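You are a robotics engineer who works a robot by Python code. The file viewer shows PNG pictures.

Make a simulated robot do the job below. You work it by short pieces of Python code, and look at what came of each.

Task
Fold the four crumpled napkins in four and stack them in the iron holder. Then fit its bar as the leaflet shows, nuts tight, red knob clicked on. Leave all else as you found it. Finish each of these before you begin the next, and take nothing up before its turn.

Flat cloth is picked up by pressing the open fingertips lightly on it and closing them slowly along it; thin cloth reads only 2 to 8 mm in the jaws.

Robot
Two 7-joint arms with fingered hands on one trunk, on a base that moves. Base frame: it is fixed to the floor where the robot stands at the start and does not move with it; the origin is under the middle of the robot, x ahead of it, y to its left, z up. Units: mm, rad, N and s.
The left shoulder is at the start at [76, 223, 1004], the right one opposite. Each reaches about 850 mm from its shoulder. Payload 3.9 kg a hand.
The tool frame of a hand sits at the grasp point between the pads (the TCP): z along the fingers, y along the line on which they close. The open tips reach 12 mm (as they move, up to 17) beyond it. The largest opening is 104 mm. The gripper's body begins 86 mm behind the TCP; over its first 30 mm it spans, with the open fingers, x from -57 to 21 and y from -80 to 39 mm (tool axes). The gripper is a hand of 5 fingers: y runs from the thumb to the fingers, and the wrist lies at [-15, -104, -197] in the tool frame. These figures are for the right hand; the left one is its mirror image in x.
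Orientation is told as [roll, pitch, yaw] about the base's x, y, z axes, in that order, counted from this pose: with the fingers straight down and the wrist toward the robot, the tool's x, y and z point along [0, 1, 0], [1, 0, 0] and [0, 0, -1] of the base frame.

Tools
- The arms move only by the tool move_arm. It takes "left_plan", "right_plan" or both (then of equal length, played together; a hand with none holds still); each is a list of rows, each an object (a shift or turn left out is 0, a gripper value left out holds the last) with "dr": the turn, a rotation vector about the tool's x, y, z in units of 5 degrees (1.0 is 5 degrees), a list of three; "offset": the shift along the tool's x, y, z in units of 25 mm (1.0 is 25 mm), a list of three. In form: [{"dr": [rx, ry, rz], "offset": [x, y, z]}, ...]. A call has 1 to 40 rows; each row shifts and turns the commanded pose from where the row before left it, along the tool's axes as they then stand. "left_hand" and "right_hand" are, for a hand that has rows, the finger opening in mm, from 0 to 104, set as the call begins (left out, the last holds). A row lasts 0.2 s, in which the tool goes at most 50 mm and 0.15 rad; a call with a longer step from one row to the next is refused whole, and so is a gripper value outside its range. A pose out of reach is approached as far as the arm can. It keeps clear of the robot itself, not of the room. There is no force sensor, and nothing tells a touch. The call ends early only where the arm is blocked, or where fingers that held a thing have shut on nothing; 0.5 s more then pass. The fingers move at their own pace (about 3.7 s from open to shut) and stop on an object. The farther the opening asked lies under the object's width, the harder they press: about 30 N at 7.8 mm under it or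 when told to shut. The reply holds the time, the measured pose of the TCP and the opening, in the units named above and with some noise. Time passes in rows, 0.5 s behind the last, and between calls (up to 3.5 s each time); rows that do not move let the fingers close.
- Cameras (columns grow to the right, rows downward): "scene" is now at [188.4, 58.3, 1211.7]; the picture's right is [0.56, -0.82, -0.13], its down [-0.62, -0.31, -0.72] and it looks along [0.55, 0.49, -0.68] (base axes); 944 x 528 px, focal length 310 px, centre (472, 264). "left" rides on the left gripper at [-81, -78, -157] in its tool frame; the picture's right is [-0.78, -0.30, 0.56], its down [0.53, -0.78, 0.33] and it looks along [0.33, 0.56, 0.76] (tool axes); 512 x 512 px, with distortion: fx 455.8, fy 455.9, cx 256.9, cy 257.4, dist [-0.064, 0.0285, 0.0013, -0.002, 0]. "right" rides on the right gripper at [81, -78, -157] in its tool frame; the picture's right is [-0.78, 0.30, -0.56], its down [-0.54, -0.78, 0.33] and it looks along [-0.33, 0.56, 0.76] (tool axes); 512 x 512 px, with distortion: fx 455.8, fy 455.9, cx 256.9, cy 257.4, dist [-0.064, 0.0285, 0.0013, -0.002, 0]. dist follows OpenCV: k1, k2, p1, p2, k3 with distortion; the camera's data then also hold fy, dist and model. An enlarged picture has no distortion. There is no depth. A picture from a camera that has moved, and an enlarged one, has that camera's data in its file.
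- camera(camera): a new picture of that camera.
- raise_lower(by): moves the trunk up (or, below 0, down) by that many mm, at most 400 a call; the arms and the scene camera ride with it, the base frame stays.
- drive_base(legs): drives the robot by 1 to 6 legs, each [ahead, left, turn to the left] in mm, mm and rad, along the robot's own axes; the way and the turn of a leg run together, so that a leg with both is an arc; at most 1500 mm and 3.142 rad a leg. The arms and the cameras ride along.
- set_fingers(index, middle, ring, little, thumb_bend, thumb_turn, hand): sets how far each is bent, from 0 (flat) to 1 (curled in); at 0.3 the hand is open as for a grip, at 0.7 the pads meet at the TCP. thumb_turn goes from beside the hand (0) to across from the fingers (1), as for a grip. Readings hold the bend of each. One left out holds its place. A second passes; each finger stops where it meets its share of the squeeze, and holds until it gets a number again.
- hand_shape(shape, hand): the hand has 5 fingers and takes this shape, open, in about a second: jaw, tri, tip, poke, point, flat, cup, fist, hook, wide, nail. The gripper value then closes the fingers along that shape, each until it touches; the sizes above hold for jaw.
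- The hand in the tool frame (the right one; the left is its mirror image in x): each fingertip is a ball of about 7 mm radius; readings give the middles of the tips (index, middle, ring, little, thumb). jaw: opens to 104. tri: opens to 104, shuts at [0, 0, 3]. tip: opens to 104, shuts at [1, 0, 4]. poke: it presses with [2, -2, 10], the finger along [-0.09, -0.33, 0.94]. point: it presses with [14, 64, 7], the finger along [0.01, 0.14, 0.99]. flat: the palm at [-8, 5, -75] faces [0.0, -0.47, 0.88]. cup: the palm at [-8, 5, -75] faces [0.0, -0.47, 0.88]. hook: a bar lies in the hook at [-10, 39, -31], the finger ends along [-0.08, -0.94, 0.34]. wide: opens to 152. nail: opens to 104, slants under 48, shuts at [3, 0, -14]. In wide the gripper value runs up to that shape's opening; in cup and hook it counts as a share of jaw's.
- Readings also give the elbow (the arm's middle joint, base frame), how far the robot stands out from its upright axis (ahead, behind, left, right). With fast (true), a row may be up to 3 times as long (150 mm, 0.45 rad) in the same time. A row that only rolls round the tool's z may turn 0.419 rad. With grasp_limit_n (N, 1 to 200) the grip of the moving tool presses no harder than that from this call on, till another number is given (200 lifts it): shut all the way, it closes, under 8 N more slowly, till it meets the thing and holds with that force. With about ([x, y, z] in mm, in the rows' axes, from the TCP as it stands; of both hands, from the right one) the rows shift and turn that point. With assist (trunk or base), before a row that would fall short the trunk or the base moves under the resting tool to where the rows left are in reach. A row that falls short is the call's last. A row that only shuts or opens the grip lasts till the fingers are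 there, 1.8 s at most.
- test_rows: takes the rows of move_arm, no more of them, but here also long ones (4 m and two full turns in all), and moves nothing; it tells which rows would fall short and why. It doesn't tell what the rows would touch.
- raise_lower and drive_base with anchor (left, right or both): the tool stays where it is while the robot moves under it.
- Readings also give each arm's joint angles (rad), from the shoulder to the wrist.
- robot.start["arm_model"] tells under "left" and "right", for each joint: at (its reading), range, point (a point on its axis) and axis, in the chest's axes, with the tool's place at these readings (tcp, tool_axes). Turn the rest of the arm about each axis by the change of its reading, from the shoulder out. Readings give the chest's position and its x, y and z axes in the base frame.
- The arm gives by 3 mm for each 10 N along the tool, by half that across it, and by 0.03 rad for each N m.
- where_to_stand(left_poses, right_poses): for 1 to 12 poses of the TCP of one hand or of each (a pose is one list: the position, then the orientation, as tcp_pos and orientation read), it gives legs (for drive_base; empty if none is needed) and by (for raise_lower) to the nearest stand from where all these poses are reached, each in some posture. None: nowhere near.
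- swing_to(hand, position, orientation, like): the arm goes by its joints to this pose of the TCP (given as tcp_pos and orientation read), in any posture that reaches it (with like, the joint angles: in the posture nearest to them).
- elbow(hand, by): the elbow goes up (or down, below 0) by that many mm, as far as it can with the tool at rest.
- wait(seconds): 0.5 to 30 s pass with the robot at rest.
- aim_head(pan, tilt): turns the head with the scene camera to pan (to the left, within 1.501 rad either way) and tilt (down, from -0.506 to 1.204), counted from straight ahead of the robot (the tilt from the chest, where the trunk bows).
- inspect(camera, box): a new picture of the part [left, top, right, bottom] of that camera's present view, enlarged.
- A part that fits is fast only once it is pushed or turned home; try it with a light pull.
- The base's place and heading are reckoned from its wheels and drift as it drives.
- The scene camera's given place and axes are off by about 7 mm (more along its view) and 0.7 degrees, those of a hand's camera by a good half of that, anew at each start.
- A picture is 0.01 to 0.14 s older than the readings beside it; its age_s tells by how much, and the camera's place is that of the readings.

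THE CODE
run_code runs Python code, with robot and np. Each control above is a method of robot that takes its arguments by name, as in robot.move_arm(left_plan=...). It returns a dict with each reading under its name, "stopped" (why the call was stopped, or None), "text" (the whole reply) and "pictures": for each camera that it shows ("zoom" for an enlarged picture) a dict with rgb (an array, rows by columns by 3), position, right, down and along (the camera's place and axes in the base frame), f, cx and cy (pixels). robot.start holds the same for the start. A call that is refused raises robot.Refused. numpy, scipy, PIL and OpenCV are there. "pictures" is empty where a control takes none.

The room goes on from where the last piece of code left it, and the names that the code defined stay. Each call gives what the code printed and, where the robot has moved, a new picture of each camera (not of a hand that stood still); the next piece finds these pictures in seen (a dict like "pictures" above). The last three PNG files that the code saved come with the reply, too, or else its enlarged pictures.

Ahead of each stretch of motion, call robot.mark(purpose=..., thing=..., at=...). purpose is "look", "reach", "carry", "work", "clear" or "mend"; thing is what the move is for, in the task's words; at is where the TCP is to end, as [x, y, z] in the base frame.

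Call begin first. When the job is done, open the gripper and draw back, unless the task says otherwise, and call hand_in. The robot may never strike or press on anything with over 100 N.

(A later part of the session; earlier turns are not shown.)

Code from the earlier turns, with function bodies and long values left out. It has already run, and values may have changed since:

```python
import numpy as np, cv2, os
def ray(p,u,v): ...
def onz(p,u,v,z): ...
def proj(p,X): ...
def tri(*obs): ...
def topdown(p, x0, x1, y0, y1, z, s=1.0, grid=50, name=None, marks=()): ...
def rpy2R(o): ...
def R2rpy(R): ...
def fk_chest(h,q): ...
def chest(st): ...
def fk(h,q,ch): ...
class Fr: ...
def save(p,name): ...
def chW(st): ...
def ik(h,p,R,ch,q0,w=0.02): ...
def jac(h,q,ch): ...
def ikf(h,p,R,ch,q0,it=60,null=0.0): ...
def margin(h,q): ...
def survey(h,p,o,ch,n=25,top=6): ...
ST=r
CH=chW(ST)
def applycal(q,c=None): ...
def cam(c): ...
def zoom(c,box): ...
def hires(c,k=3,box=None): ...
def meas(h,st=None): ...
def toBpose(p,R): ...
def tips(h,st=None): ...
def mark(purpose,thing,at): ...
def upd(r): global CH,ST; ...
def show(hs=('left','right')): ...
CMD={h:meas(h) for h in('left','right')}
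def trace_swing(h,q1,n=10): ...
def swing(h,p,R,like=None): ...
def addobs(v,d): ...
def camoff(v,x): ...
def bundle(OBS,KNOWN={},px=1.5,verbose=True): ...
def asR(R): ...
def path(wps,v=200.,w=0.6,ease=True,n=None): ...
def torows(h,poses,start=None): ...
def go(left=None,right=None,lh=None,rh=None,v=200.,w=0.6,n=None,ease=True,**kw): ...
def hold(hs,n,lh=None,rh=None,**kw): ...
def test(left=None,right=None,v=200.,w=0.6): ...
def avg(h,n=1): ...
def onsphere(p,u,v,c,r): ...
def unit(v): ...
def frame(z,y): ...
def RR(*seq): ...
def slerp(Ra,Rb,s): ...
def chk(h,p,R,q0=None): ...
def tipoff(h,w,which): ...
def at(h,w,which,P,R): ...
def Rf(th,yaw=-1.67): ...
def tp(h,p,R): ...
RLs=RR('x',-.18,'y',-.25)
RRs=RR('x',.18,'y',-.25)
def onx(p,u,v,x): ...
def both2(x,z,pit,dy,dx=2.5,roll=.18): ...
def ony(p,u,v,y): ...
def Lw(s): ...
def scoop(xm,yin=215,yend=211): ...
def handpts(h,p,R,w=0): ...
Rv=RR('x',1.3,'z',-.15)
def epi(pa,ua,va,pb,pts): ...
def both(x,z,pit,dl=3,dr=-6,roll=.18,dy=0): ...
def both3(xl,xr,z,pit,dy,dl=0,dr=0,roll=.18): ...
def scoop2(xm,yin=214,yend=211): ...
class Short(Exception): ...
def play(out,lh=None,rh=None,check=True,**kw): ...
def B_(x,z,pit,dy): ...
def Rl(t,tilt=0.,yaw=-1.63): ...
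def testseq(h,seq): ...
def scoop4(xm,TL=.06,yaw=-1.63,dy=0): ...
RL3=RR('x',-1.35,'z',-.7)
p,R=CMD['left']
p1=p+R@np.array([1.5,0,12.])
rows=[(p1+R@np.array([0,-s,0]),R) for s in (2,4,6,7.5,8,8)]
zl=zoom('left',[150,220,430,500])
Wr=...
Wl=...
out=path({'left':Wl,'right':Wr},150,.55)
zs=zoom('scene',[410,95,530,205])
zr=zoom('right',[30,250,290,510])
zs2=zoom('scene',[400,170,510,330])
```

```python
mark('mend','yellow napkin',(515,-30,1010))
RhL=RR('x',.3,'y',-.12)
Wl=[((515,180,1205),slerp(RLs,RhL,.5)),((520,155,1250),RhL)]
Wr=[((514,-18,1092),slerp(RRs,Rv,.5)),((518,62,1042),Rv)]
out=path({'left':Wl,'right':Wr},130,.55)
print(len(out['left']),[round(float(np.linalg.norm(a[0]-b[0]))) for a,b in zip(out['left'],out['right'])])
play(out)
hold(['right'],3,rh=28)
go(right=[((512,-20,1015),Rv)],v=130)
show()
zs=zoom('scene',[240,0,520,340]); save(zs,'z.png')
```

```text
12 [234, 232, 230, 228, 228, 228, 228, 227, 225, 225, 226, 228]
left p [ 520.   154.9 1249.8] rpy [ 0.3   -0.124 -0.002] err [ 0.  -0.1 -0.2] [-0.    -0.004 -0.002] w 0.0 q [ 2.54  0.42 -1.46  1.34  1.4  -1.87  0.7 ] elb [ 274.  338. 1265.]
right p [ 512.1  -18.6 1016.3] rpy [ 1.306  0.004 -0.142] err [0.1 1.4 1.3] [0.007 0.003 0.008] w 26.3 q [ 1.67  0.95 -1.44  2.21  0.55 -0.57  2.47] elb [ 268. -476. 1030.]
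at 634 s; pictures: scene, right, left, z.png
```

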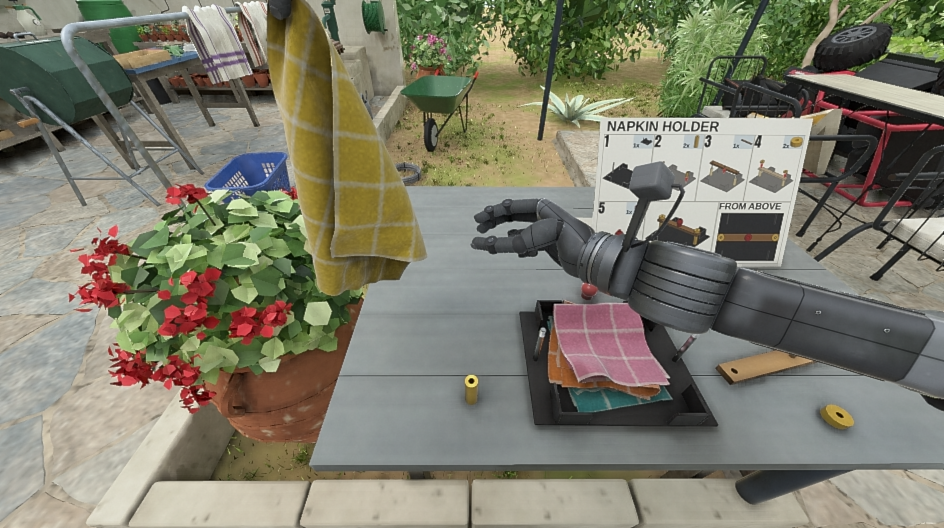

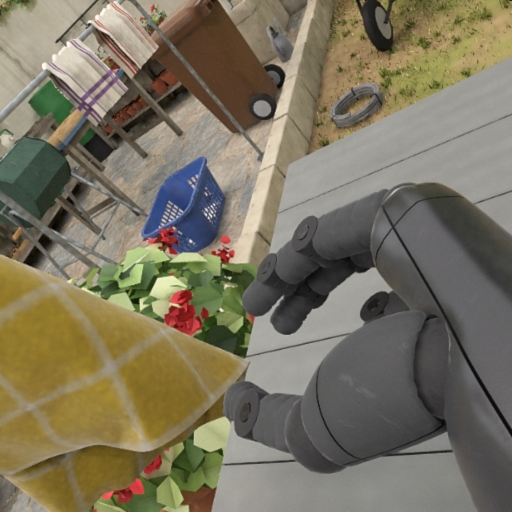

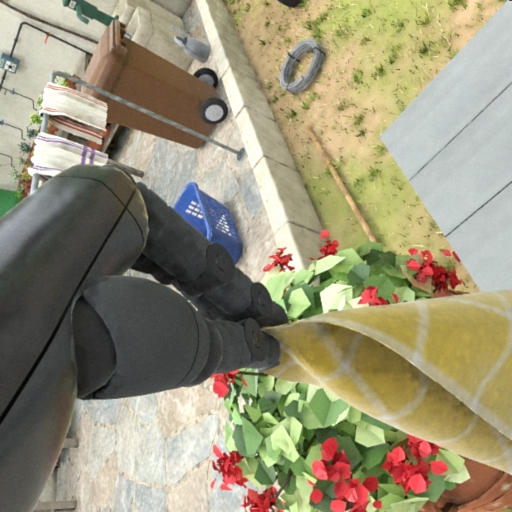

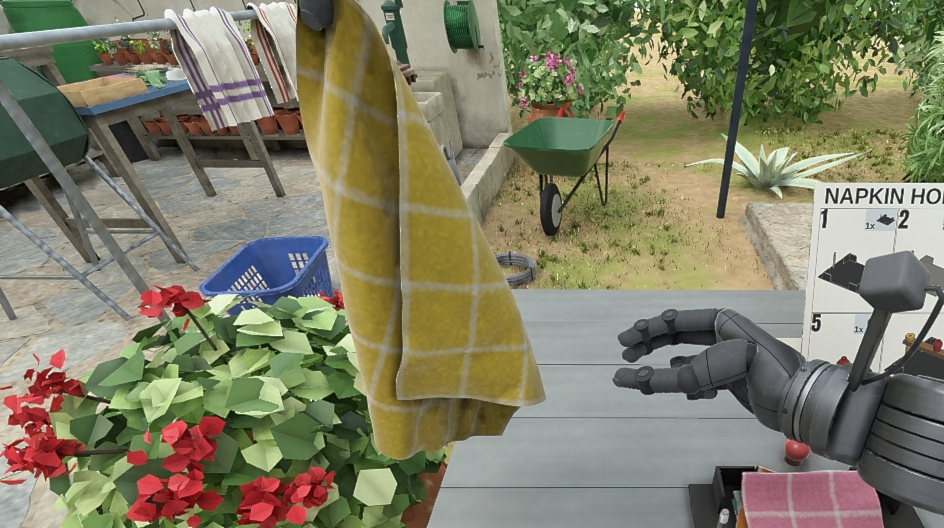

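```python
zs=zoom('scene',[300,170,440,305]); save(zs,'z.png')
zr=zoom('right',[0,250,262,512]); save(zr,'r.png')
zt=zoom('scene',[255,0,400,150]); save(zt,'t.png')
```

```text
at 636 s; pictures: z.png, r.png, t.png
```

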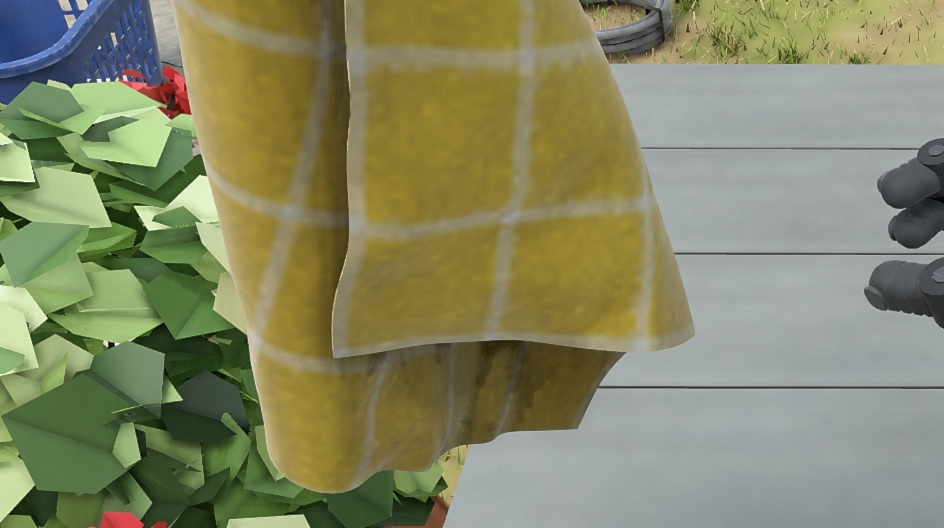

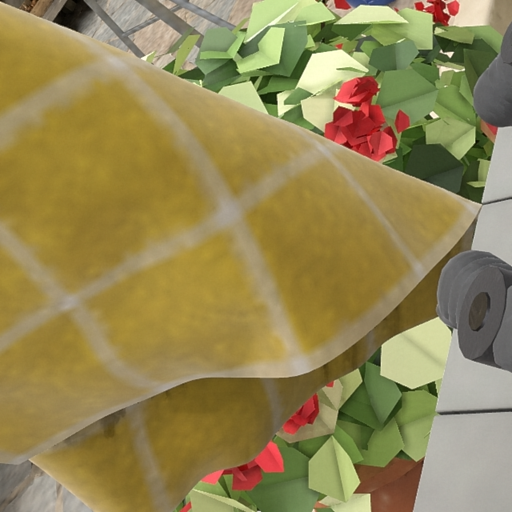

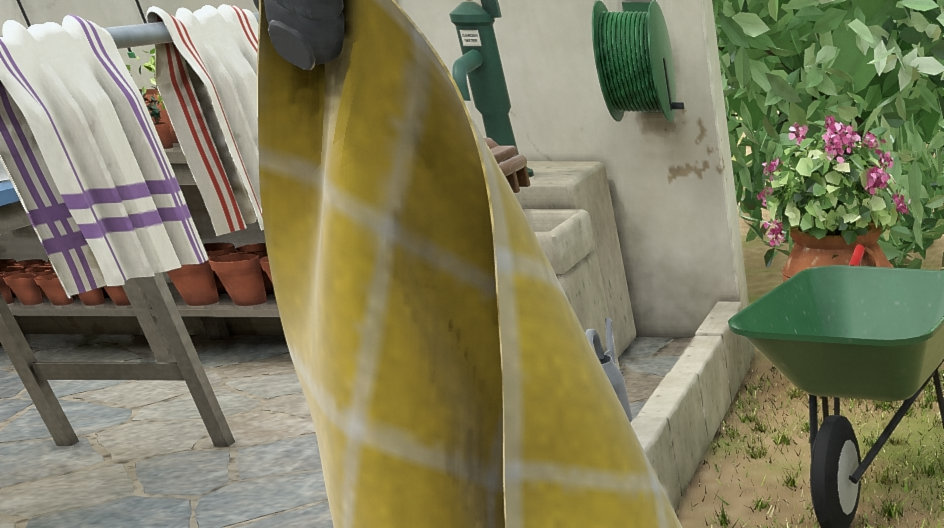

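```python
print('cross',tri((zs,512,215),(zr,65,302)),tri((zs,645,205),(zr,230,214)))
print('stripe2 end',tri((zs,641,348),(zr,300,365)),'stripe1 end',tri((zs,493,337),(zr,150,388)))
print('A?',tri((zs,335,357),(zr,5,465)))
X=tri((zs,493,337),(zr,150,388))[0]; print('A',onsphere(zs,335,357,X,48))
print('fold',tri((zs,692,338),(zr,480,205)))
t=tips('left'); print((t[0]+t[4])/2)
def Rup(p,ph,yaw): return RR('y',-(np.pi/2+p),'x',ph,'z',yaw)
q0=np.array(ST['right_joint angles']); R_0=CMD['right'][1]; p_0=CMD['right'][0]
for (p,ph,yaw) in [(.6,0,.3),(.6,.4,.3),(.6,.7,.3),(.8,.4,.3),(.8,.7,.3),(.6,.7,0),(.8,.7,0)]:
  for pos in [(490,40,1110),(490,100,1120),(530,60,1120)]:
    q=q0.copy(); ok=True; mm=9; R1=Rup(p,ph,yaw)
    for s in np.linspace(0,1,11)[1:]:
        q,e,er,pts=ikf('right',p_0*(1-s)+np.array(pos)*s,slerp(R_0,R1,s),CH,q,null=.3); mm=min(mm,margin('right',q))
        if e>2 or er>.02: ok=False
    print((p,ph,yaw),pos,ok,round(mm,2),q.round(2),pts[3].round(),pts[5].round())
```

```text
cross (array([ 487.133,  105.128, 1043.413]), [0.1, 0.1]) (array([ 515.327,   70.06 , 1028.229]), [0.2, 0.2])
stripe2 end (array([490.346,  72.93 , 987.178]), [0.6, 0.6]) stripe1 end (array([ 479.788,  118.143, 1001.862]), [1.5, 1.5])
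A? (array([ 455.245,  157.869, 1013.938]), [1.0, 1.0])
A [array([ 455.089,  157.832, 1012.759]), array([ 465.254,  163.852, 1003.725])]
fold (array([569.112,  71.3  , 929.384]), [4.7, 4.7])
[ 520.015  151.843 1245.037]
(0.6, 0, 0.3) (490, 40, 1110) True 0.15 [ 1.13  0.28 -1.3   1.81 -1.83 -1.23  1.97] [ 326. -296.  862.] [395.  -5. 912.]
(0.6, 0, 0.3) (490, 100, 1120) True 0.18 [ 1.2   0.1  -1.35  1.67 -1.8  -1.26  1.91] [ 342. -240.  875.] [395.  55. 922.]
(0.6, 0, 0.3) (530, 60, 1120) True 0.2 [ 1.22  0.2  -1.31  1.63 -1.79 -1.25  2.05] [ 344. -272.  884.] [435.  15. 922.]
(0.6, 0.4, 0.3) (490, 40, 1110) True 0.14 [ 1.    0.01 -1.19  1.7  -1.84 -1.43  1.99] [ 307. -210.  826.] [372.  70. 922.]
(0.6, 0.4, 0.3) (490, 100, 1120) True 0.17 [ 1.09 -0.15 -1.25  1.52 -1.82 -1.5   1.98] [ 319. -158.  852.] [372. 130. 932.]
(0.6, 0.4, 0.3) (530, 60, 1120) True 0.19 [ 1.11 -0.05 -1.19  1.52 -1.78 -1.45  2.08] [ 327. -190.  854.] [412.  90. 932.]
(0.6, 0.7, 0.3) (490, 40, 1110) True 0.14 [ 0.96 -0.18 -1.12  1.62 -1.83 -1.59  2.03] [ 293. -148.  824.] [357. 120. 949.]
(0.6, 0.7, 0.3) (490, 100, 1120) True 0.07 [ 1.07 -0.33 -1.18  1.4  -1.79 -1.68  2.05] [ 302. -100.  858.] [357. 180. 959.]
(0.6, 0.7, 0.3) (530, 60, 1120) True 0.17 [ 1.08 -0.23 -1.11  1.43 -1.75 -1.62  2.12] [ 313. -132.  855.] [397. 140. 959.]
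(0.8, 0.4, 0.3) (490, 40, 1110) True 0.15 [ 1.07 -0.04 -1.21  1.5  -1.99 -1.59  2.12] [ 319. -194.  843.] [410.  88. 907.]
(0.8, 0.4, 0.3) (490, 100, 1120) True 0.17 [ 1.15 -0.21 -1.27  1.3  -1.96 -1.65  2.11] [ 326. -139.  869.] [410. 148. 917.]
(0.8, 0.4, 0.3) (530, 60, 1120) True 0.18 [ 1.16 -0.11 -1.21  1.29 -1.92 -1.62  2.21] [ 335. -169.  871.] [450. 108. 917.]
(0.8, 0.7, 0.3) (490, 40, 1110) True 0.14 [ 1.02 -0.24 -1.11  1.41 -1.97 -1.73  2.14] [ 302. -130.  841.] [393. 142. 936.]
(0.8, 0.7, 0.3) (490, 100, 1120) True 0.0 [ 1.13 -0.4  -1.17  1.16 -1.91 -1.83  2.17] [305. -80. 879.] [393. 202. 946.]
(0.8, 0.7, 0.3) (530, 60, 1120) True 0.1 [ 1.14 -0.31 -1.1   1.18 -1.87 -1.77  2.25] [ 318. -109.  875.] [433. 162. 946.]
(0.6, 0.7, 0) (490, 40, 1110) True 0.12 [ 1.02 -0.29 -1.09  1.39 -1.96 -1.75  1.9 ] [ 299. -115.  845.] [386. 156. 949.]
(0.6, 0.7, 0) (490, 100, 1120) False 0.0 [ 1.17 -0.4  -1.18  1.13 -1.86 -1.88  1.93] [311. -80. 888.] [400. 203. 950.]
(0.6, 0.7, 0) (530, 60, 1120) True 0.05 [ 1.15 -0.35 -1.08  1.16 -1.86 -1.8   2.01] [315. -95. 881.] [426. 176. 959.]
(0.8, 0.7, 0) (490, 40, 1110) True 0.08 [ 1.09 -0.33 -1.08  1.17 -2.08 -1.89  1.99] [ 309. -103.  865.] [428. 167. 936.]
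(0.8, 0.7, 0) (490, 100, 1120) False 0.0 [ 1.25 -0.4  -1.19  0.88 -1.93 -2.01  2.03] [323. -80. 909.] [462. 189. 928.]
(0.8, 0.7, 0) (530, 60, 1120) False 0.0 [ 1.24 -0.4  -1.08  0.89 -1.94 -1.96  2.13] [323. -80. 908.] [473. 180. 943.]
at 636 s; pictures: none, as the robot has not moved
```

```python
def sols(h,p,R,seeds):
    out=[]
    for s in seeds:
        q,e,er,pts=ikf(h,np.array(p,float),R,CH,s,it=40,null=0)
        if e<1.5 and er<.01: out.append((margin(h,q),q,pts[3],pts[5]))
    return out
seedsR=[[a,b,c,1.5,d,-1.5,2.2] for (a,b,c) in [(1.1,0,-1.2),(1.6,0,-1.6),(2.0,0,-1.9),(2.4,0,-2.2)] for d in (-1.8,-.8,.3)]
up=np.array([0,0,1.])
for psi in (0,.4):
  na=np.radians(-148)+psi; n=np.array([np.cos(na),np.sin(na),0]); e_=np.array([np.sin(na),-np.cos(na),0])
  for pos in [(500,0,1060),(500,0,1150)]:
    best=[]
    for p_ in (-.3,0,.3,.6,.9):
     for ph in (.4,.8,1.2,1.57):
      for yaw in (-.4,-.1,.2):
        R=Rup(p_,ph,0); R=RR('y',-np.pi/2,'x',ph,'y',-p_,'z',yaw)
        mis=np.degrees(np.arccos(R[:,1]@n))
        if mis>42: continue
        al=np.degrees(np.arctan2(R[2,2],-R[:,2]@e_))
        S=[s for s in sols('right',pos,R,seedsR[::2]) if s[2][2]>935 and s[3][2]>935]
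        if S:
            s=max(S,key=lambda a:a[0]); best.append((round(s[0],2),p_,ph,yaw,round(mis),round(al),s[1].round(2),s[2].round(),s[3].round()))
    best.sort(key=lambda a:-a[0]); print('psi',psi,pos)
    for b in best[:6]: print('  ',b)
```

```text
psi 0 (500, 0, 1060)
psi 0 (500, 0, 1150)
   (np.float64(0.02), 0.9, 0.8, 0.2, 40, 74, array([ 1.51,  0.13, -1.6 ,  1.58, -1.49, -1.99,  2.6 ]), array([ 379., -246.,  964.]), array([431.,  52., 944.]))
   (np.float64(0.01), 0.6, 0.8, -0.1, 41, 48, array([ 1.46,  0.07, -1.5 ,  1.67, -1.43, -1.99,  2.11]), array([ 376., -226.,  951.]), array([391.,  76., 970.]))
   (np.float64(0.0), 0.6, 0.8, -0.4, 36, 40, array([ 1.4 , -0.04, -1.41,  1.48, -1.62, -2.01,  1.9 ]), array([ 369., -193.,  935.]), array([419., 104., 970.]))
   (np.float64(0.0), 0.9, 0.8, -0.4, 26, 57, array([ 1.42, -0.  , -1.46,  1.32, -1.79, -2.01,  2.12]), array([ 372., -204.,  941.]), array([472.,  82., 944.]))
   (np.float64(0.0), 0.9, 0.8, -0.1, 29, 64, array([ 1.46,  0.06, -1.53,  1.45, -1.63, -2.01,  2.35]), array([ 376., -224.,  951.]), array([450.,  70., 944.]))
psi 0.4 (500, 0, 1060)
psi 0.4 (500, 0, 1150)
   (np.float64(0.09), 0.6, 0.8, 0.2, 39, 45, array([ 1.5 ,  0.18, -1.55,  1.83, -1.29, -1.92,  2.36]), array([ 377., -263.,  962.]), array([374.,  40., 970.]))
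   (np.float64(0.05), 0.6, 1.2, 0.2, 38, 45, array([ 1.41,  0.09, -1.41,  1.85, -1.2 , -1.96,  2.59]), array([ 371., -233.,  937.]), array([351.,  64., 996.]))
   (np.float64(0.03), 0.9, 1.2, 0.2, 32, 61, array([ 1.43,  0.07, -1.47,  1.64, -1.38, -1.98,  2.88]), array([ 373., -227.,  941.]), array([401.,  74., 963.]))
   (np.float64(0.02), 0.9, 0.8, 0.2, 27, 61, array([ 1.51,  0.13, -1.6 ,  1.58, -1.49, -1.99,  2.6 ]), array([ 379., -246.,  964.]), array([431.,  52., 944.]))
   (np.float64(0.01), 0.6, 0.8, -0.1, 35, 38, array([ 1.46,  0.07, -1.5 ,  1.67, -1.43, -1.99,  2.11]), array([ 376., -226.,  951.]), array([391.,  76., 970.]))
   (np.float64(0.0), 0.6, 0.8, -0.4, 38, 35, array([ 1.4 , -0.04, -1.41,  1.48, -1.62, -2.01,  1.9 ]), array([ 369., -193.,  935.]), array([419., 104., 970.]))
at 636 s; pictures: none, as the robot has not moved
```

```python
qL=np.array(ST['left_joint angles']); qR=np.array(ST['right_joint angles'])
def track(h,q,p1,R1,n=6):
    p_0,R_0=CMD[h]; mm=9
    for s in np.linspace(0,1,n+1)[1:]:
        q,e,er,pts=ikf(h,p_0*(1-s)+np.array(p1,float)*s,slerp(R_0,R1,s),CH,q,null=.3,it=45); mm=min(mm,margin(h,q))
        if e>2 or er>.02: return None
    return round(float(mm),2),q.round(2),pts[3].round(),pts[5].round()
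for pos in [(560,100,1240),(580,200,1240),(560,300,1240)]:
    print('L',pos)
    for psi in (.5,.8,1.1,1.4):
        r=[(ro,pi,(track('left',qL,pos,RR('x',ro,'y',pi,'z',psi)) or [None])[0]) for ro in (.3,0,-.3) for pi in (-.15,-.5)]
        print('  ',psi,r)
for pos in [(510,60,1010),(530,160,1010),(510,250,1010)]:
    print('R',pos)
    for psi in (-.6,-.9,-1.2,-1.5):
        r=[(ro,pi,(track('right',qR,pos,RR('x',ro,'y',pi,'z',psi)) or [None])[0]) for ro in (.8,1.3,1.7) for pi in (0,-.4)]
        print('  ',psi,r)
```

```text
L (560, 100, 1240)
   0.5 [(0.3, -0.15, 0.07), (0.3, -0.5, 0.11), (0, -0.15, 0.19), (0, -0.5, 0.21), (-0.3, -0.15, 0.22), (-0.3, -0.5, 0.24)]
   0.8 [(0.3, -0.15, None), (0.3, -0.5, 0.0), (0, -0.15, 0.07), (0, -0.5, 0.09), (-0.3, -0.15, 0.2), (-0.3, -0.5, 0.18)]
   1.1 [(0.3, -0.15, None), (0.3, -0.5, None), (0, -0.15, None), (0, -0.5, None), (-0.3, -0.15, 0.09), (-0.3, -0.5, 0.07)]
   1.4 [(0.3, -0.15, None), (0.3, -0.5, None), (0, -0.15, None), (0, -0.5, None), (-0.3, -0.15, None), (-0.3, -0.5, None)]
L (580, 200, 1240)
   0.5 [(0.3, -0.15, 0.12), (0.3, -0.5, 0.15), (0, -0.15, 0.21), (0, -0.5, 0.22), (-0.3, -0.15, 0.22), (-0.3, -0.5, 0.24)]
   0.8 [(0.3, -0.15, 0.0), (0.3, -0.5, 0.04), (0, -0.15, 0.12), (0, -0.5, 0.13), (-0.3, -0.15, 0.21), (-0.3, -0.5, 0.21)]
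   1.1 [(0.3, -0.15, None), (0.3, -0.5, None), (0, -0.15, 0.0), (0, -0.5, 0.02), (-0.3, -0.15, 0.12), (-0.3, -0.5, 0.09)]
   1.4 [(0.3, -0.15, None), (0.3, -0.5, None), (0, -0.15, None), (0, -0.5, None), (-0.3, -0.15, 0.01), (-0.3, -0.5, 0.0)]
L (560, 300, 1240)
   0.5 [(0.3, -0.15, 0.12), (0.3, -0.5, 0.14), (0, -0.15, 0.2), (0, -0.5, 0.22), (-0.3, -0.15, 0.22), (-0.3, -0.5, 0.23)]
   0.8 [(0.3, -0.15, 0.03), (0.3, -0.5, 0.04), (0, -0.15, 0.11), (0, -0.5, 0.11), (-0.3, -0.15, 0.2), (-0.3, -0.5, 0.22)]
   1.1 [(0.3, -0.15, None), (0.3, -0.5, None), (0, -0.15, 0.02), (0, -0.5, 0.01), (-0.3, -0.15, 0.1), (-0.3, -0.5, 0.08)]
   1.4 [(0.3, -0.15, None), (0.3, -0.5, None), (0, -0.15, None), (0, -0.5, None), (-0.3, -0.15, 0.01), (-0.3, -0.5, 0.0)]
R (510, 60, 1010)
   -0.6 [(0.8, 0, 0.28), (0.8, -0.4, 0.12), (1.3, 0, 0.23), (1.3, -0.4, 0.22), (1.7, 0, 0.23), (1.7, -0.4, 0.25)]
   -0.9 [(0.8, 0, 0.09), (0.8, -0.4, 0.01), (1.3, 0, 0.18), (1.3, -0.4, 0.2), (1.7, 0, 0.2), (1.7, -0.4, 0.21)]
   -1.2 [(0.8, 0, None), (0.8, -0.4, None), (1.3, 0, 0.02), (1.3, -0.4, 0.11), (1.7, 0, 0.15), (1.7, -0.4, 0.19)]
   -1.5 [(0.8, 0, None), (0.8, -0.4, None), (1.3, 0, None), (1.3, -0.4, None), (1.7, 0, 0.01), (1.7, -0.4, 0.14)]
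R (530, 160, 1010)
   -0.6 [(0.8, 0, 0.29), (0.8, -0.4, 0.15), (1.3, 0, 0.24), (1.3, -0.4, 0.29), (1.7, 0, 0.2), (1.7, -0.4, 0.26)]
   -0.9 [(0.8, 0, 0.07), (0.8, -0.4, None), (1.3, 0, 0.06), (1.3, -0.4, 0.12), (1.7, 0, 0.11), (1.7, -0.4, 0.23)]
   -1.2 [(0.8, 0, None), (0.8, -0.4, None), (1.3, 0, None), (1.3, -0.4, None), (1.7, 0, None), (1.7, -0.4, 0.09)]
   -1.5 [(0.8, 0, None), (0.8, -0.4, None), (1.3, 0, None), (1.3, -0.4, None), (1.7, 0, None), (1.7, -0.4, None)]
R (510, 250, 1010)
   -0.6 [(0.8, 0, 0.11), (0.8, -0.4, 0.01), (1.3, 0, 0.07), (1.3, -0.4, 0.11), (1.7, 0, 0.05), (1.7, -0.4, 0.14)]
   -0.9 [(0.8, 0, None), (0.8, -0.4, None), (1.3, 0, None), (1.3, -0.4, None), (1.7, 0, None), (1.7, -0.4, 0.03)]
   -1.2 [(0.8, 0, None), (0.8, -0.4, None), (1.3, 0, None), (1.3, -0.4, None), (1.7, 0, None), (1.7, -0.4, None)]
   -1.5 [(0.8, 0, None), (0.8, -0.4, None), (1.3, 0, None), (1.3, -0.4, None), (1.7, 0, None), (1.7, -0.4, None)]
at 636 s; pictures: none, as the robot has not moved
```

```python
for pL,RLh in [((605,80,1255),RR('x',.15,'y',-.4,'z',.65)),((600,60,1255),RR('x',.1,'y',-.4,'z',.7)),((610,110,1255),RR('x',.15,'y',-.4,'z',.7))]:
    print(track('left',qL,pL,RLh))
    test(left=[(pL,RLh)])
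for RRh in [RR('x',1.3,'y',0,'z',-1.0),RR('x',1.4,'y',-.15,'z',-1.1),RR('x',1.5,'y',-.2,'z',-1.2)]:
    print(track('right',qR,(550,40,1035),RRh), track('right',qR,(495,55,1035),RRh))
    test(right=[((480,-5,1028),slerp(CMD['right'][1],RRh,.5)),((495,55,1035),RRh),((555,35,1035),RRh)])
```

```text
(0.13, array([ 2.51, -0.09, -1.72,  0.74,  1.14, -1.88,  1.11]), array([ 298.,  172., 1266.]), array([ 476.,  -36., 1396.]))
7 rows: every row is in reach
left fingertips at the last pose, as now bent (base frame): [[648.0, 895.0, 1251.0], [635.0, 905.0, 1254.0], [606.0, 883.0, 1316.0], [596.0, 888.0, 1323.0], [635.0, 894.0, 1249.0]]
(0.11, array([ 2.51, -0.15, -1.71,  0.69,  1.14, -1.89,  1.17]), array([ 295.,  154., 1264.]), array([ 471.,  -55., 1396.]))
8 rows: every row is in reach
left fingertips at the last pose, as now bent (base frame): [[647.0, 875.0, 1251.0], [633.0, 884.0, 1253.0], [603.0, 863.0, 1316.0], [592.0, 868.0, 1321.0], [634.0, 873.0, 1249.0]]
(0.12, array([ 2.51, -0.04, -1.74,  0.76,  1.13, -1.89,  1.12]), array([ 301.,  188., 1266.]), array([ 487.,  -13., 1396.]))
8 rows: every row is in reach
left fingertips at the last pose, as now bent (base frame): [[647.0, 926.0, 1251.0], [634.0, 935.0, 1254.0], [606.0, 911.0, 1316.0], [595.0, 916.0, 1323.0], [635.0, 924.0, 1249.0]]
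(0.18, array([ 0.92, -0.22, -0.76,  2.03, -0.64, -1.71,  1.94]), array([ 286., -138.,  820.]), array([ 330.,   23., 1073.])) (0.08, array([ 0.83, -0.32, -0.85,  2.13, -0.8 , -1.79,  1.86]), array([ 256., -106.,  807.]), array([ 275.,   38., 1073.]))
10 rows: every row is in reach
right fingertips at the last pose, as now bent (base frame): [[615.0, 833.0, 1044.0], [612.0, 830.0, 1028.0], [548.0, 807.0, 1028.0], [540.0, 802.0, 1018.0], [584.0, 862.0, 1036.0]]
(0.19, array([ 0.86, -0.21, -0.84,  1.98, -0.87, -1.58,  1.99]), array([ 270., -140.,  805.]), array([ 326.,   45., 1038.])) (0.11, array([ 0.76, -0.29, -0.94,  2.08, -1.02, -1.65,  1.91]), array([ 240., -114.,  792.]), array([ 271.,   60., 1038.]))
11 rows: every row is in reach
right fingertips at the last pose, as now bent (base frame): [[613.0, 832.0, 1048.0], [612.0, 828.0, 1031.0], [546.0, 811.0, 1021.0], [540.0, 806.0, 1010.0], [586.0, 863.0, 1033.0]]
(0.18, array([ 0.82, -0.22, -0.89,  1.92, -1.05, -1.53,  2.09]), array([ 261., -138.,  798.]), array([ 329.,   64., 1013.])) (0.12, array([ 0.73, -0.29, -0.99,  2.01, -1.18, -1.59,  2.02]), array([ 232., -116.,  785.]), array([ 274.,   79., 1013.]))
12 rows: every row is in reach
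right fingertips at the last pose, as now bent (base frame): [[610.0, 830.0, 1050.0], [611.0, 827.0, 1033.0], [546.0, 816.0, 1015.0], [541.0, 811.0, 1003.0], [588.0, 864.0, 1032.0]]
at 636 s; pictures: scene
```

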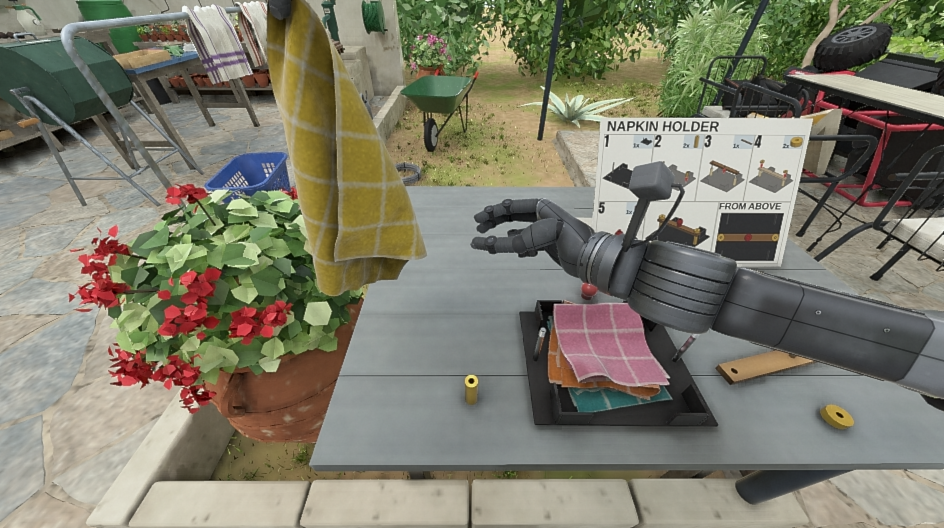

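```python
seeds=[[a,b,c,1.9,d,-1.6,2.2] for (a,b,c,d) in [(.8,-.2,-.8,-.8),(1.1,0,-1.1,-.6),(1.4,.1,-1.35,-.3),(1.7,.2,-1.6,0),(2.0,.2,-1.8,.4),(2.3,.1,-2.0,.8),(2.6,0,-2.2,1.2)]]
for R_,nm in [(RR('x',1.3,'z',-1.0),'1.3,-1.0'),(RR('x',1.0,'z',-1.0),'1.0,-1.0'),(RR('x',1.1,'z',-.8),'1.1,-.8')]:
    print(nm)
    for s in sols('right',(550,40,1035),R_,seeds): print('   ',round(s[0],2),s[1].round(2),s[2].round())
for psi in (.3,.65):
  na=np.radians(-148)+psi; n=np.array([np.cos(na),np.sin(na),0]); e_=np.array([np.sin(na),-np.cos(na),0])
  pos=(550,40,1035); best=[]
  for p_ in (0,.3,.6,.9):
     for ph in (.5,.9,1.3,1.57):
      for yaw in (-.1,.2,.5):
        R=RR('y',-np.pi/2,'x',ph,'y',-p_,'z',yaw)
        mis=np.degrees(np.arccos(R[:,1]@n))
        if mis>42: continue
        al=np.degrees(np.arctan2(R[2,2],-R[:,2]@e_))
        t=track('right',qR,pos,R,8)
        if t and t[0]>.1: best.append((round(mis),p_,ph,yaw,round(al),t))
  best.sort(key=lambda a:a[0]); print('psi',psi)
  for b in best[:8]: print('  ',b)
```

```text
1.3,-1.0
    0.16 [ 0.91 -0.24 -0.75  2.03 -0.65 -1.7   1.93] [ 283. -134.  819.]
    0.17 [ 1.09 -0.07 -0.9   2.03 -0.46 -1.84  2.16] [ 327. -186.  854.]
    0.08 [ 1.29  0.07 -1.07  2.03 -0.24 -1.93  2.41] [ 360. -229.  907.]
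    0.05 [ 1.51  0.16 -1.26  2.03  0.   -1.96  2.69] [ 380. -258.  973.]
    0.02 [ 1.77  0.21 -1.49  2.03  0.26 -1.92  2.98] [ 385. -274. 1051.]
    0.0 [ 1.79  0.21 -1.51  2.03  0.28 -1.91  3.  ] [ 385. -275. 1057.]
    0.0 [ 1.79  0.21 -1.51  2.03  0.28 -1.91  3.  ] [ 385. -275. 1057.]
1.0,-1.0
    0.05 [ 1.06 -0.34 -0.65  1.92 -0.58 -1.96  1.68] [ 306. -103.  862.]
    0.05 [ 1.85  0.18 -1.39  1.92  0.59 -1.95  2.78] [ 385. -263. 1080.]
    0.0 [ 2.11  0.19 -1.64  1.92  0.82 -1.78  3.  ] [ 366. -267. 1156.]
    0.0 [ 2.11  0.19 -1.64  1.92  0.82 -1.77  3.  ] [ 366. -267. 1157.]
1.1,-.8
    0.17 [ 0.99 -0.23 -0.61  2.05 -0.35 -1.8   1.67] [ 303. -138.  839.]
    0.14 [ 1.16 -0.03 -0.77  2.05 -0.13 -1.87  1.95] [ 341. -200.  873.]
    0.14 [ 1.35  0.13 -0.95  2.05  0.1  -1.87  2.24] [ 367. -252.  927.]
    0.19 [ 1.58  0.26 -1.17  2.05  0.32 -1.82  2.51] [ 379. -290.  995.]
    0.24 [ 1.83  0.33 -1.42  2.05  0.51 -1.71  2.77] [ 376. -311. 1071.]
    0.0 [ 2.11  0.33 -1.69  2.05  0.67 -1.55  3.  ] [ 358. -312. 1151.]
    0.0 [ 2.11  0.33 -1.7   2.05  0.67 -1.55  3.  ] [ 358. -312. 1152.]
psi 0.3
   (29, 0.6, 1.3, -0.1, 40, (0.12, array([ 0.96, -0.29, -1.06,  1.2 , -1.74, -1.78,  2.87]), array([ 287., -115.,  831.]), array([421., 150., 889.])))
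   (33, 0.6, 0.9, -0.1, 40, (0.2, array([ 0.99, -0.2 , -1.12,  1.18, -1.87, -1.74,  2.58]), array([ 297., -142.,  830.]), array([438., 124., 860.])))
   (33, 0.9, 0.5, 0.2, 64, (0.19, array([ 1.13, -0.07, -1.3 ,  1.  , -1.99, -1.81,  2.76]), array([ 329., -181.,  859.]), array([498.,  67., 819.])))
   (38, 0.9, 0.5, -0.1, 57, (0.12, array([ 1.13, -0.15, -1.25,  0.88, -2.07, -1.88,  2.52]), array([ 327., -157.,  862.]), array([509.,  81., 819.])))
   (41, 0.6, 0.9, 0.2, 48, (0.21, array([ 0.96, -0.06, -1.17,  1.4 , -1.76, -1.57,  2.73]), array([ 296., -187.,  817.]), array([418.,  87., 860.])))
   (42, 0.3, 0.9, -0.1, 21, (0.19, array([ 0.9 , -0.22, -1.06,  1.42, -1.72, -1.63,  2.27]), array([ 278., -137.,  813.]), array([392., 129., 903.])))
psi 0.65
   (14, 0.6, 1.3, -0.1, 35, (0.12, array([ 0.96, -0.29, -1.06,  1.2 , -1.74, -1.78,  2.87]), array([ 287., -115.,  831.]), array([421., 150., 889.])))
   (31, 0.3, 1.3, 0.2, 20, (0.21, array([ 0.81, -0.19, -0.99,  1.67, -1.47, -1.47,  2.55]), array([ 258., -147.,  792.]), array([358., 100., 936.])))
   (32, 0.3, 1.57, 0.2, 20, (0.15, array([ 0.79, -0.26, -0.94,  1.7 , -1.38, -1.5 ,  2.67]), array([ 250., -126.,  794.]), array([349., 106., 962.])))
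   (32, 0.6, 0.9, -0.1, 35, (0.2, array([ 0.99, -0.2 , -1.12,  1.18, -1.87, -1.74,  2.58]), array([ 297., -142.,  830.]), array([438., 124., 860.])))
   (32, 0.6, 0.9, 0.2, 39, (0.21, array([ 0.96, -0.06, -1.17,  1.4 , -1.76, -1.57,  2.73]), array([ 296., -187.,  817.]), array([418.,  87., 860.])))
   (35, 0, 1.3, 0.2, 0, (0.15, array([ 0.83, -0.25, -0.94,  1.79, -1.26, -1.56,  2.17]), array([ 260., -127.,  801.]), array([337.,  96., 993.])))
   (36, 0.3, 0.9, -0.1, 18, (0.19, array([ 0.9 , -0.22, -1.06,  1.42, -1.72, -1.63,  2.27]), array([ 278., -137.,  813.]), array([392., 129., 903.])))
   (39, 0.9, 0.5, 0.2, 56, (0.19, array([ 1.13, -0.07, -1.3 ,  1.  , -1.99, -1.81,  2.76]), array([ 329., -181.,  859.]), array([498.,  67., 819.])))
at 636 s; pictures: none, as the robot has not moved
```

```python
mark('mend','yellow napkin',(550,40,1185))
print(CH if not isinstance(CH,dict) else CH)
r=upd(robot.raise_lower(by=150)); print(r['text'][:200])
for h in ('left','right'): CMD[h]=(CMD[h][0]+[0,0,150],CMD[h][1])
show(); print(CH)
def Rhs(p_,ph,yaw): return RR('y',-np.pi/2,'x',ph,'y',-p_,'z',yaw)
pL,RLh=(605,80,1405),RR('x',.15,'y',-.4,'z',.65)
RRh=Rhs(.35,1.3,.12)
qL=np.array(ST['left_joint angles']); qR=np.array(ST['right_joint angles'])
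print(track('left',qL,pL,RLh)); print(track('right',qR,(495,50,1172),RRh,10),track('right',qR,(555,35,1190),RRh,10))
Wl=[((560,125,1402),slerp(CMD['left'][1],RLh,.5)),(pL,RLh)]
Wr=[((478,-5,1168),slerp(CMD['right'][1],RRh,.5)),((492,48,1170),RRh)]
test(left=Wl,right=Wr); test(right=Wr+[((560,35,1195),RRh)])
```

```text
(array([  23.158,    0.415, 1050.1  ]), array([[ 0.984,  0.001,  0.178],
       [-0.   ,  1.   , -0.   ],
       [-0.178,  0.   ,  0.984]]))
time_s: 638.0
left_tcp_pos: [541.7, 954.6, 1398.7]
left_orientation: [0.3, -0.12, 0.181]
left_width: 0.0
left_shape: tri
left_bend: [0.68, 0.71, 1.0, 1.0, 0.32, 1.0]
left_fingertips: [[-8.8, 4.2, 3.9]
left p [ 521.1  155.2 1398.7] rpy [ 0.3   -0.12  -0.001] err [ 1.1  0.2 -1.3] [-0.     0.    -0.001] w 0.0 q [ 2.1   0.3  -1.07  1.2   0.97 -2.01  0.53] elb [ 289.  304. 1369.]
right p [ 512.9  -18.3 1165.2] rpy [ 1.306  0.005 -0.142] err [0.9 1.7 0.2] [0.007 0.004 0.008] w 26.3 q [ 0.97  0.7  -0.78  2.04  0.84 -0.78  1.8 ] elb [ 235. -421. 1063.]
(array([ -21.68 ,    0.431, 1204.4  ]), array([[ 1.   ,  0.001,  0.022],
       [-0.001,  1.   , -0.   ],
       [-0.022,  0.   ,  1.   ]]))
(0.14, array([ 2.23, -0.26, -1.54,  0.34,  0.86, -1.76,  0.92]), array([ 267.,  118., 1389.]), array([ 476.,  -36., 1546.]))
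(0.18, array([ 0.64, -0.22, -1.05,  1.54, -1.59, -1.57,  2.66]), array([ 208., -135.,  952.]), array([ 314.,  126., 1065.])) (0.19, array([ 0.77, -0.21, -0.97,  1.42, -1.48, -1.51,  2.73]), array([ 241., -141.,  978.]), array([ 374.,  111., 1083.]))
14 rows: every row is in reach
left fingertips at the last pose, as now bent (base frame): [[648.0, 895.0, 1401.0], [635.0, 905.0, 1404.0], [606.0, 882.0, 1466.0], [596.0, 888.0, 1473.0], [635.0, 894.0, 1399.0]]
right fingertips at the last pose, as now bent (base frame): [[536.0, 828.0, 1187.0], [543.0, 825.0, 1171.0], [490.0, 832.0, 1129.0], [489.0, 830.0, 1115.0], [530.0, 867.0, 1168.0]]
15 rows: every row is in reach
right fingertips at the last pose, as now bent (base frame): [[606.0, 827.0, 1212.0], [612.0, 825.0, 1196.0], [560.0, 832.0, 1153.0], [559.0, 829.0, 1140.0], [600.0, 867.0, 1192.0]]
at 638 s; pictures: scene, right, left
```

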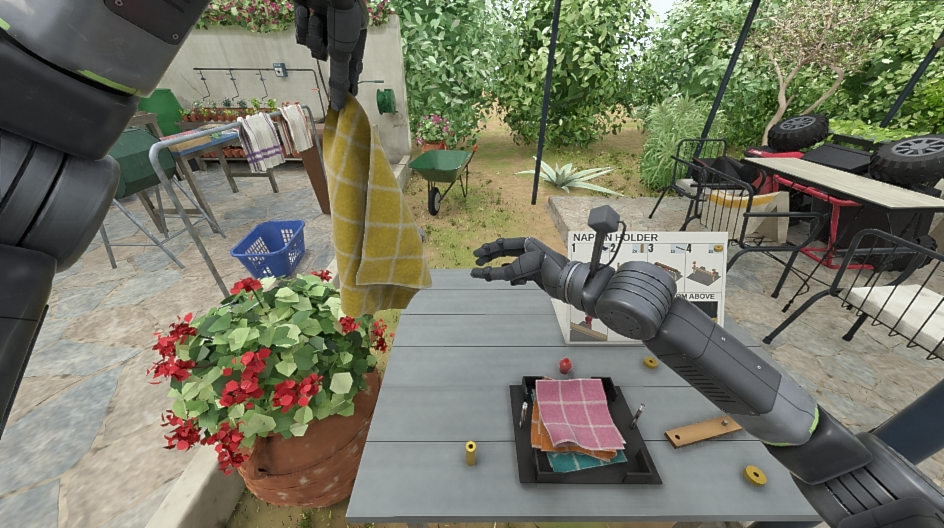

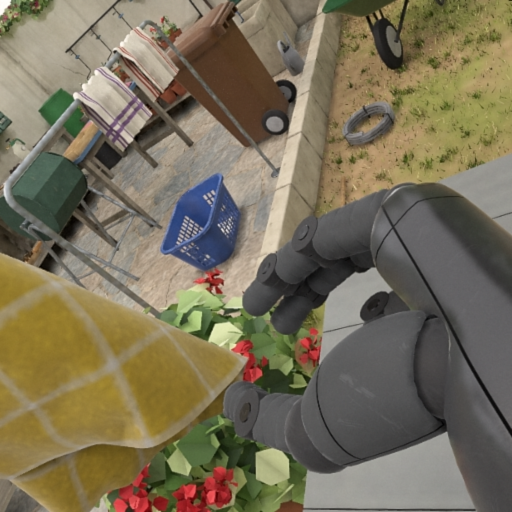

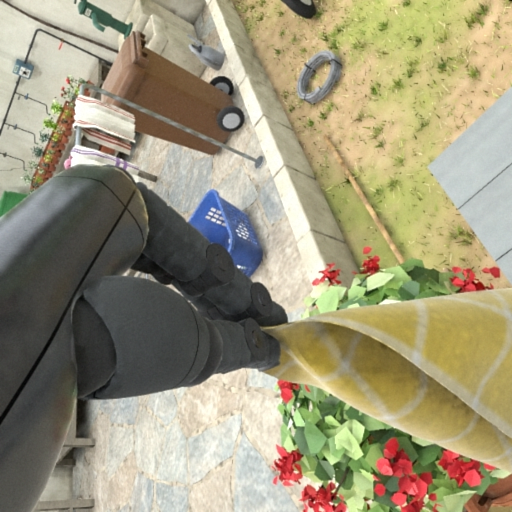

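```python
pL=(570,80,1400)
Wl=[((548,122,1400),slerp(CMD['left'][1],RLh,.5)),(pL,RLh)]
Wr=[((452,-10,1165),slerp(CMD['right'][1],RRh,.5)),((452,48,1160),RRh)]
print(track('left',qL,pL,RLh)); print(track('right',qR,Wr[1][0],RRh,10))
test(left=Wl,right=Wr); test(right=Wr+[((525,35,1185),RRh)])
mark('reach','yellow napkin',(522,40,1180))
go(left=Wl,right=Wr,w=.6,rh=26)
show()
zs=zoom('scene',[330,150,530,340]); save(zs,'z.png')
```

```text
(0.16, array([ 2.34, -0.08, -1.78,  0.76,  1.18, -1.84,  1.15]), array([ 257.,  173., 1423.]), array([ 441.,  -36., 1541.]))
(0.19, array([ 0.53, -0.21, -1.1 ,  1.65, -1.68, -1.59,  2.61]), array([ 179., -139.,  932.]), array([ 271.,  124., 1053.]))
14 rows: every row is in reach
left fingertips at the last pose, as now bent (base frame): [[613.0, 889.0, 1396.0], [600.0, 899.0, 1399.0], [571.0, 877.0, 1461.0], [561.0, 882.0, 1468.0], [601.0, 888.0, 1394.0]]
right fingertips at the last pose, as now bent (base frame): [[497.0, 820.0, 1177.0], [504.0, 818.0, 1161.0], [451.0, 825.0, 1119.0], [450.0, 822.0, 1105.0], [491.0, 860.0, 1158.0]]
16 rows: every row is in reach
right fingertips at the last pose, as now bent (base frame): [[571.0, 821.0, 1202.0], [578.0, 818.0, 1186.0], [525.0, 825.0, 1144.0], [524.0, 823.0, 1130.0], [565.0, 860.0, 1183.0]]
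left p [ 570.4   80.9 1399.1] rpy [ 0.154 -0.405  0.645] err [ 0.4  0.9 -0.9] [ 0.006 -0.002 -0.003] w 0.0 q [ 2.27 -0.08 -1.58  0.77  0.97 -1.92  1.11] elb [ 269.  178. 1408.]
right p [ 451.6   48.5 1161.5] rpy [ 1.93  -0.255 -1.543] err [-0.4  0.5  1.5] [-0.001  0.003  0.002] w 24.8 q [ 0.64 -0.15 -1.19  1.67 -1.56 -1.72  2.6 ] elb [ 208. -154.  948.]
at 645 s; pictures: scene, right, left, z.png
```

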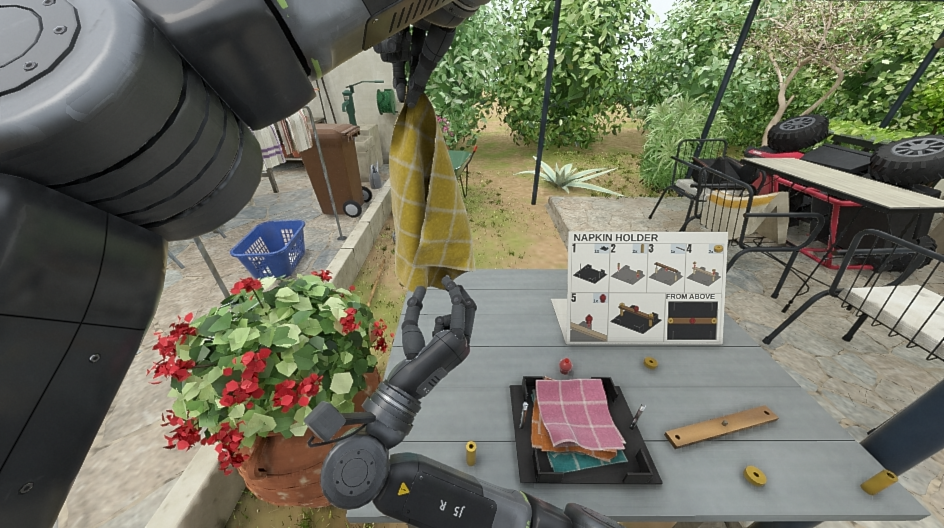

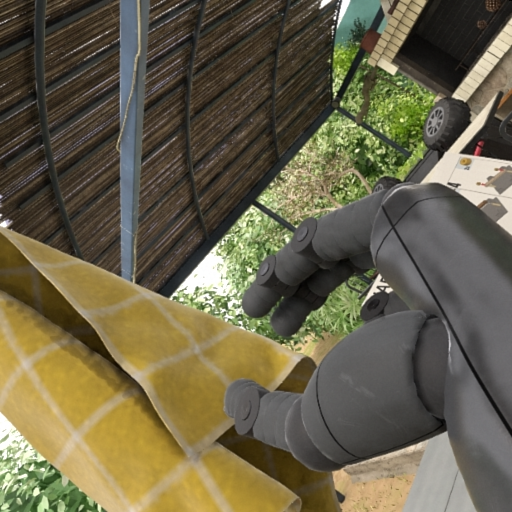

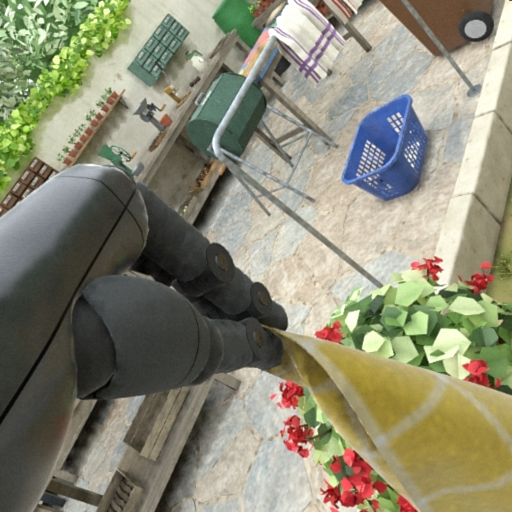

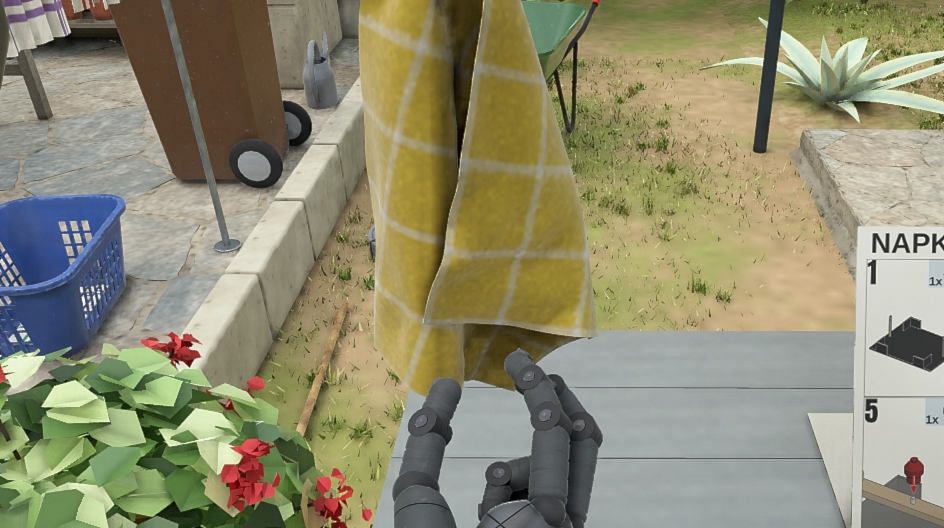

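```python
zr=zoom('right',[70,300,282,512]); save(zr,'r.png')
zs=zoom('scene',[390,215,490,295]); save(zs,'z.png')
```

```text
at 648 s; pictures: r.png, z.png
```

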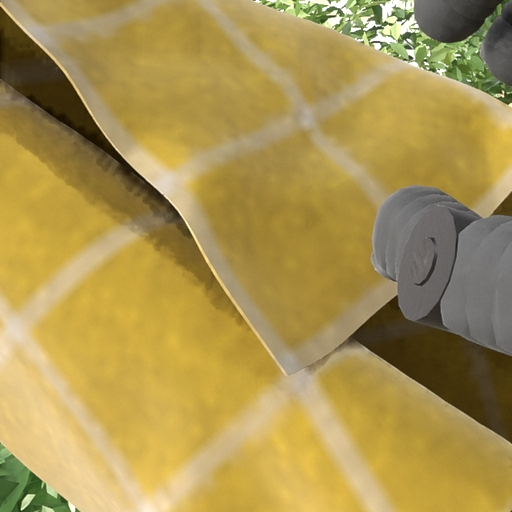

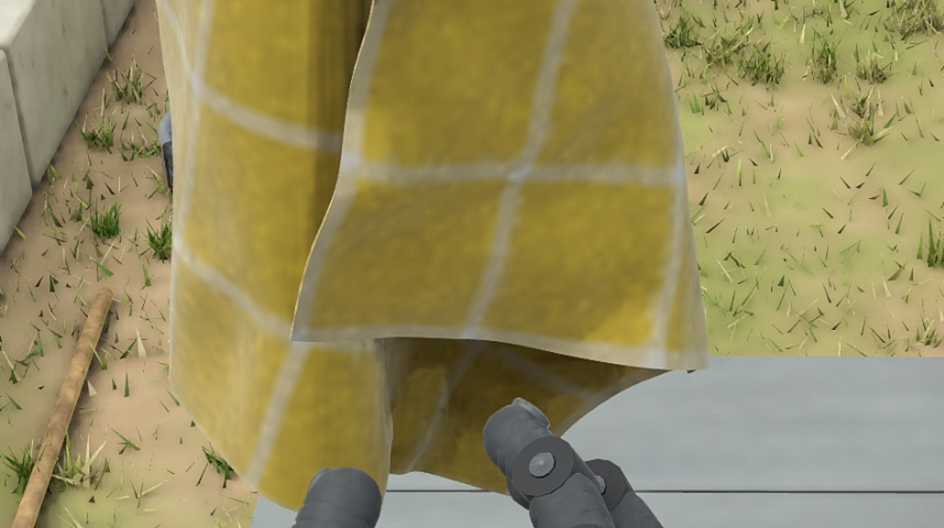

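```python
A=tri((zs,291,341),(zr,288,375)); print('A',A)
S1=tri((zs,341,165),(zr,160,194)); print('edge stripe',S1)
X1=tri((zs,516,174),(zr,303,120)); print('cross',X1)
print('stripe end',onsphere(zs,470,338,X1[0],48.5))
print('body cross',tri((zs,292,332),(zr,298,380)),tri((zs,292,332),(zr,148,508)),tri((zs,195,85),(zr,10,335)))
print('body fold',epi(zr,400,372,zs,[(378,338),(385,400),(392,470)]))
print(tips('right')[[0,1,4]].round(1))
```

```text
A (array([ 513.877,   90.521, 1159.482]), [0.2, 0.2])
edge stripe (array([ 520.559,   75.794, 1204.837]), [0.2, 0.2])
cross (array([ 540.519,   36.624, 1191.74 ]), [0.0, 0.0])
stripe end [array([ 497.007,   44.927, 1171.992]), array([ 537.611,   49.985, 1145.207])]
body cross (array([ 519.603,   90.347, 1157.621]), [1.4, 1.4]) (array([ 523.092,  108.021, 1161.691]), [16.7, 16.7]) (array([ 543.626,  113.905, 1213.999]), [0.5, 0.5])
body fold (array([ 533.435,   72.741, 1138.219]), 0.0, (382, 369))
[[ 452.1   30.7 1176.2]
 [ 458.9   27.6 1160.7]
 [ 454.2   69.3 1157.3]]
at 648 s; pictures: none, as the robot has not moved
```

```python
n=unit(np.array([-.867,-.501,-.03])); eb=unit(np.array([.49,-.83,-.29])); es=unit(np.array([.14,-.30,.94]))
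qR=np.array(ST['right_joint angles']); best=[]
for p_ in (.6,.8,1.0,1.2):
  for ph in (.3,.6,.9,1.2):
    for yaw in (-.3,-.1,.1,.3):
        R=Rhs(p_,ph,yaw); mis=np.degrees(np.arccos(R[:,1]@n))
        if mis>45: continue
        al=np.degrees(np.arctan2(R[:,2]@es,R[:,2]@eb))
        t=track('right',qR,(520,70,1165),R,5)
        if t and t[0]>.08: best.append((round(mis),p_,ph,yaw,round(al),t))
best.sort(key=lambda a:a[0])
for b in best[:14]: print(b)
```

```text
(41, 0.8, 0.6, 0.1, 84, (0.15, array([ 0.94, -0.23, -1.28,  0.78, -1.92, -1.86,  2.81]), array([ 270., -129., 1019.]), array([446., 109., 958.])))
(43, 0.8, 0.3, 0.1, 84, (0.21, array([ 0.97, -0.15, -1.35,  0.84, -2.  , -1.8 ,  2.54]), array([ 279., -156., 1020.]), array([456.,  80., 951.])))
(44, 0.8, 0.3, 0.3, 94, (0.24, array([ 0.98, -0.1 , -1.39,  0.9 , -1.96, -1.77,  2.71]), array([ 283., -172., 1021.]), array([455.,  67., 951.])))
(45, 0.8, 0.3, -0.1, 77, (0.16, array([ 0.97, -0.21, -1.32,  0.75, -2.04, -1.85,  2.37]), array([ 276., -138., 1023.]), array([459.,  93., 951.])))
at 648 s; pictures: none, as the robot has not moved
```

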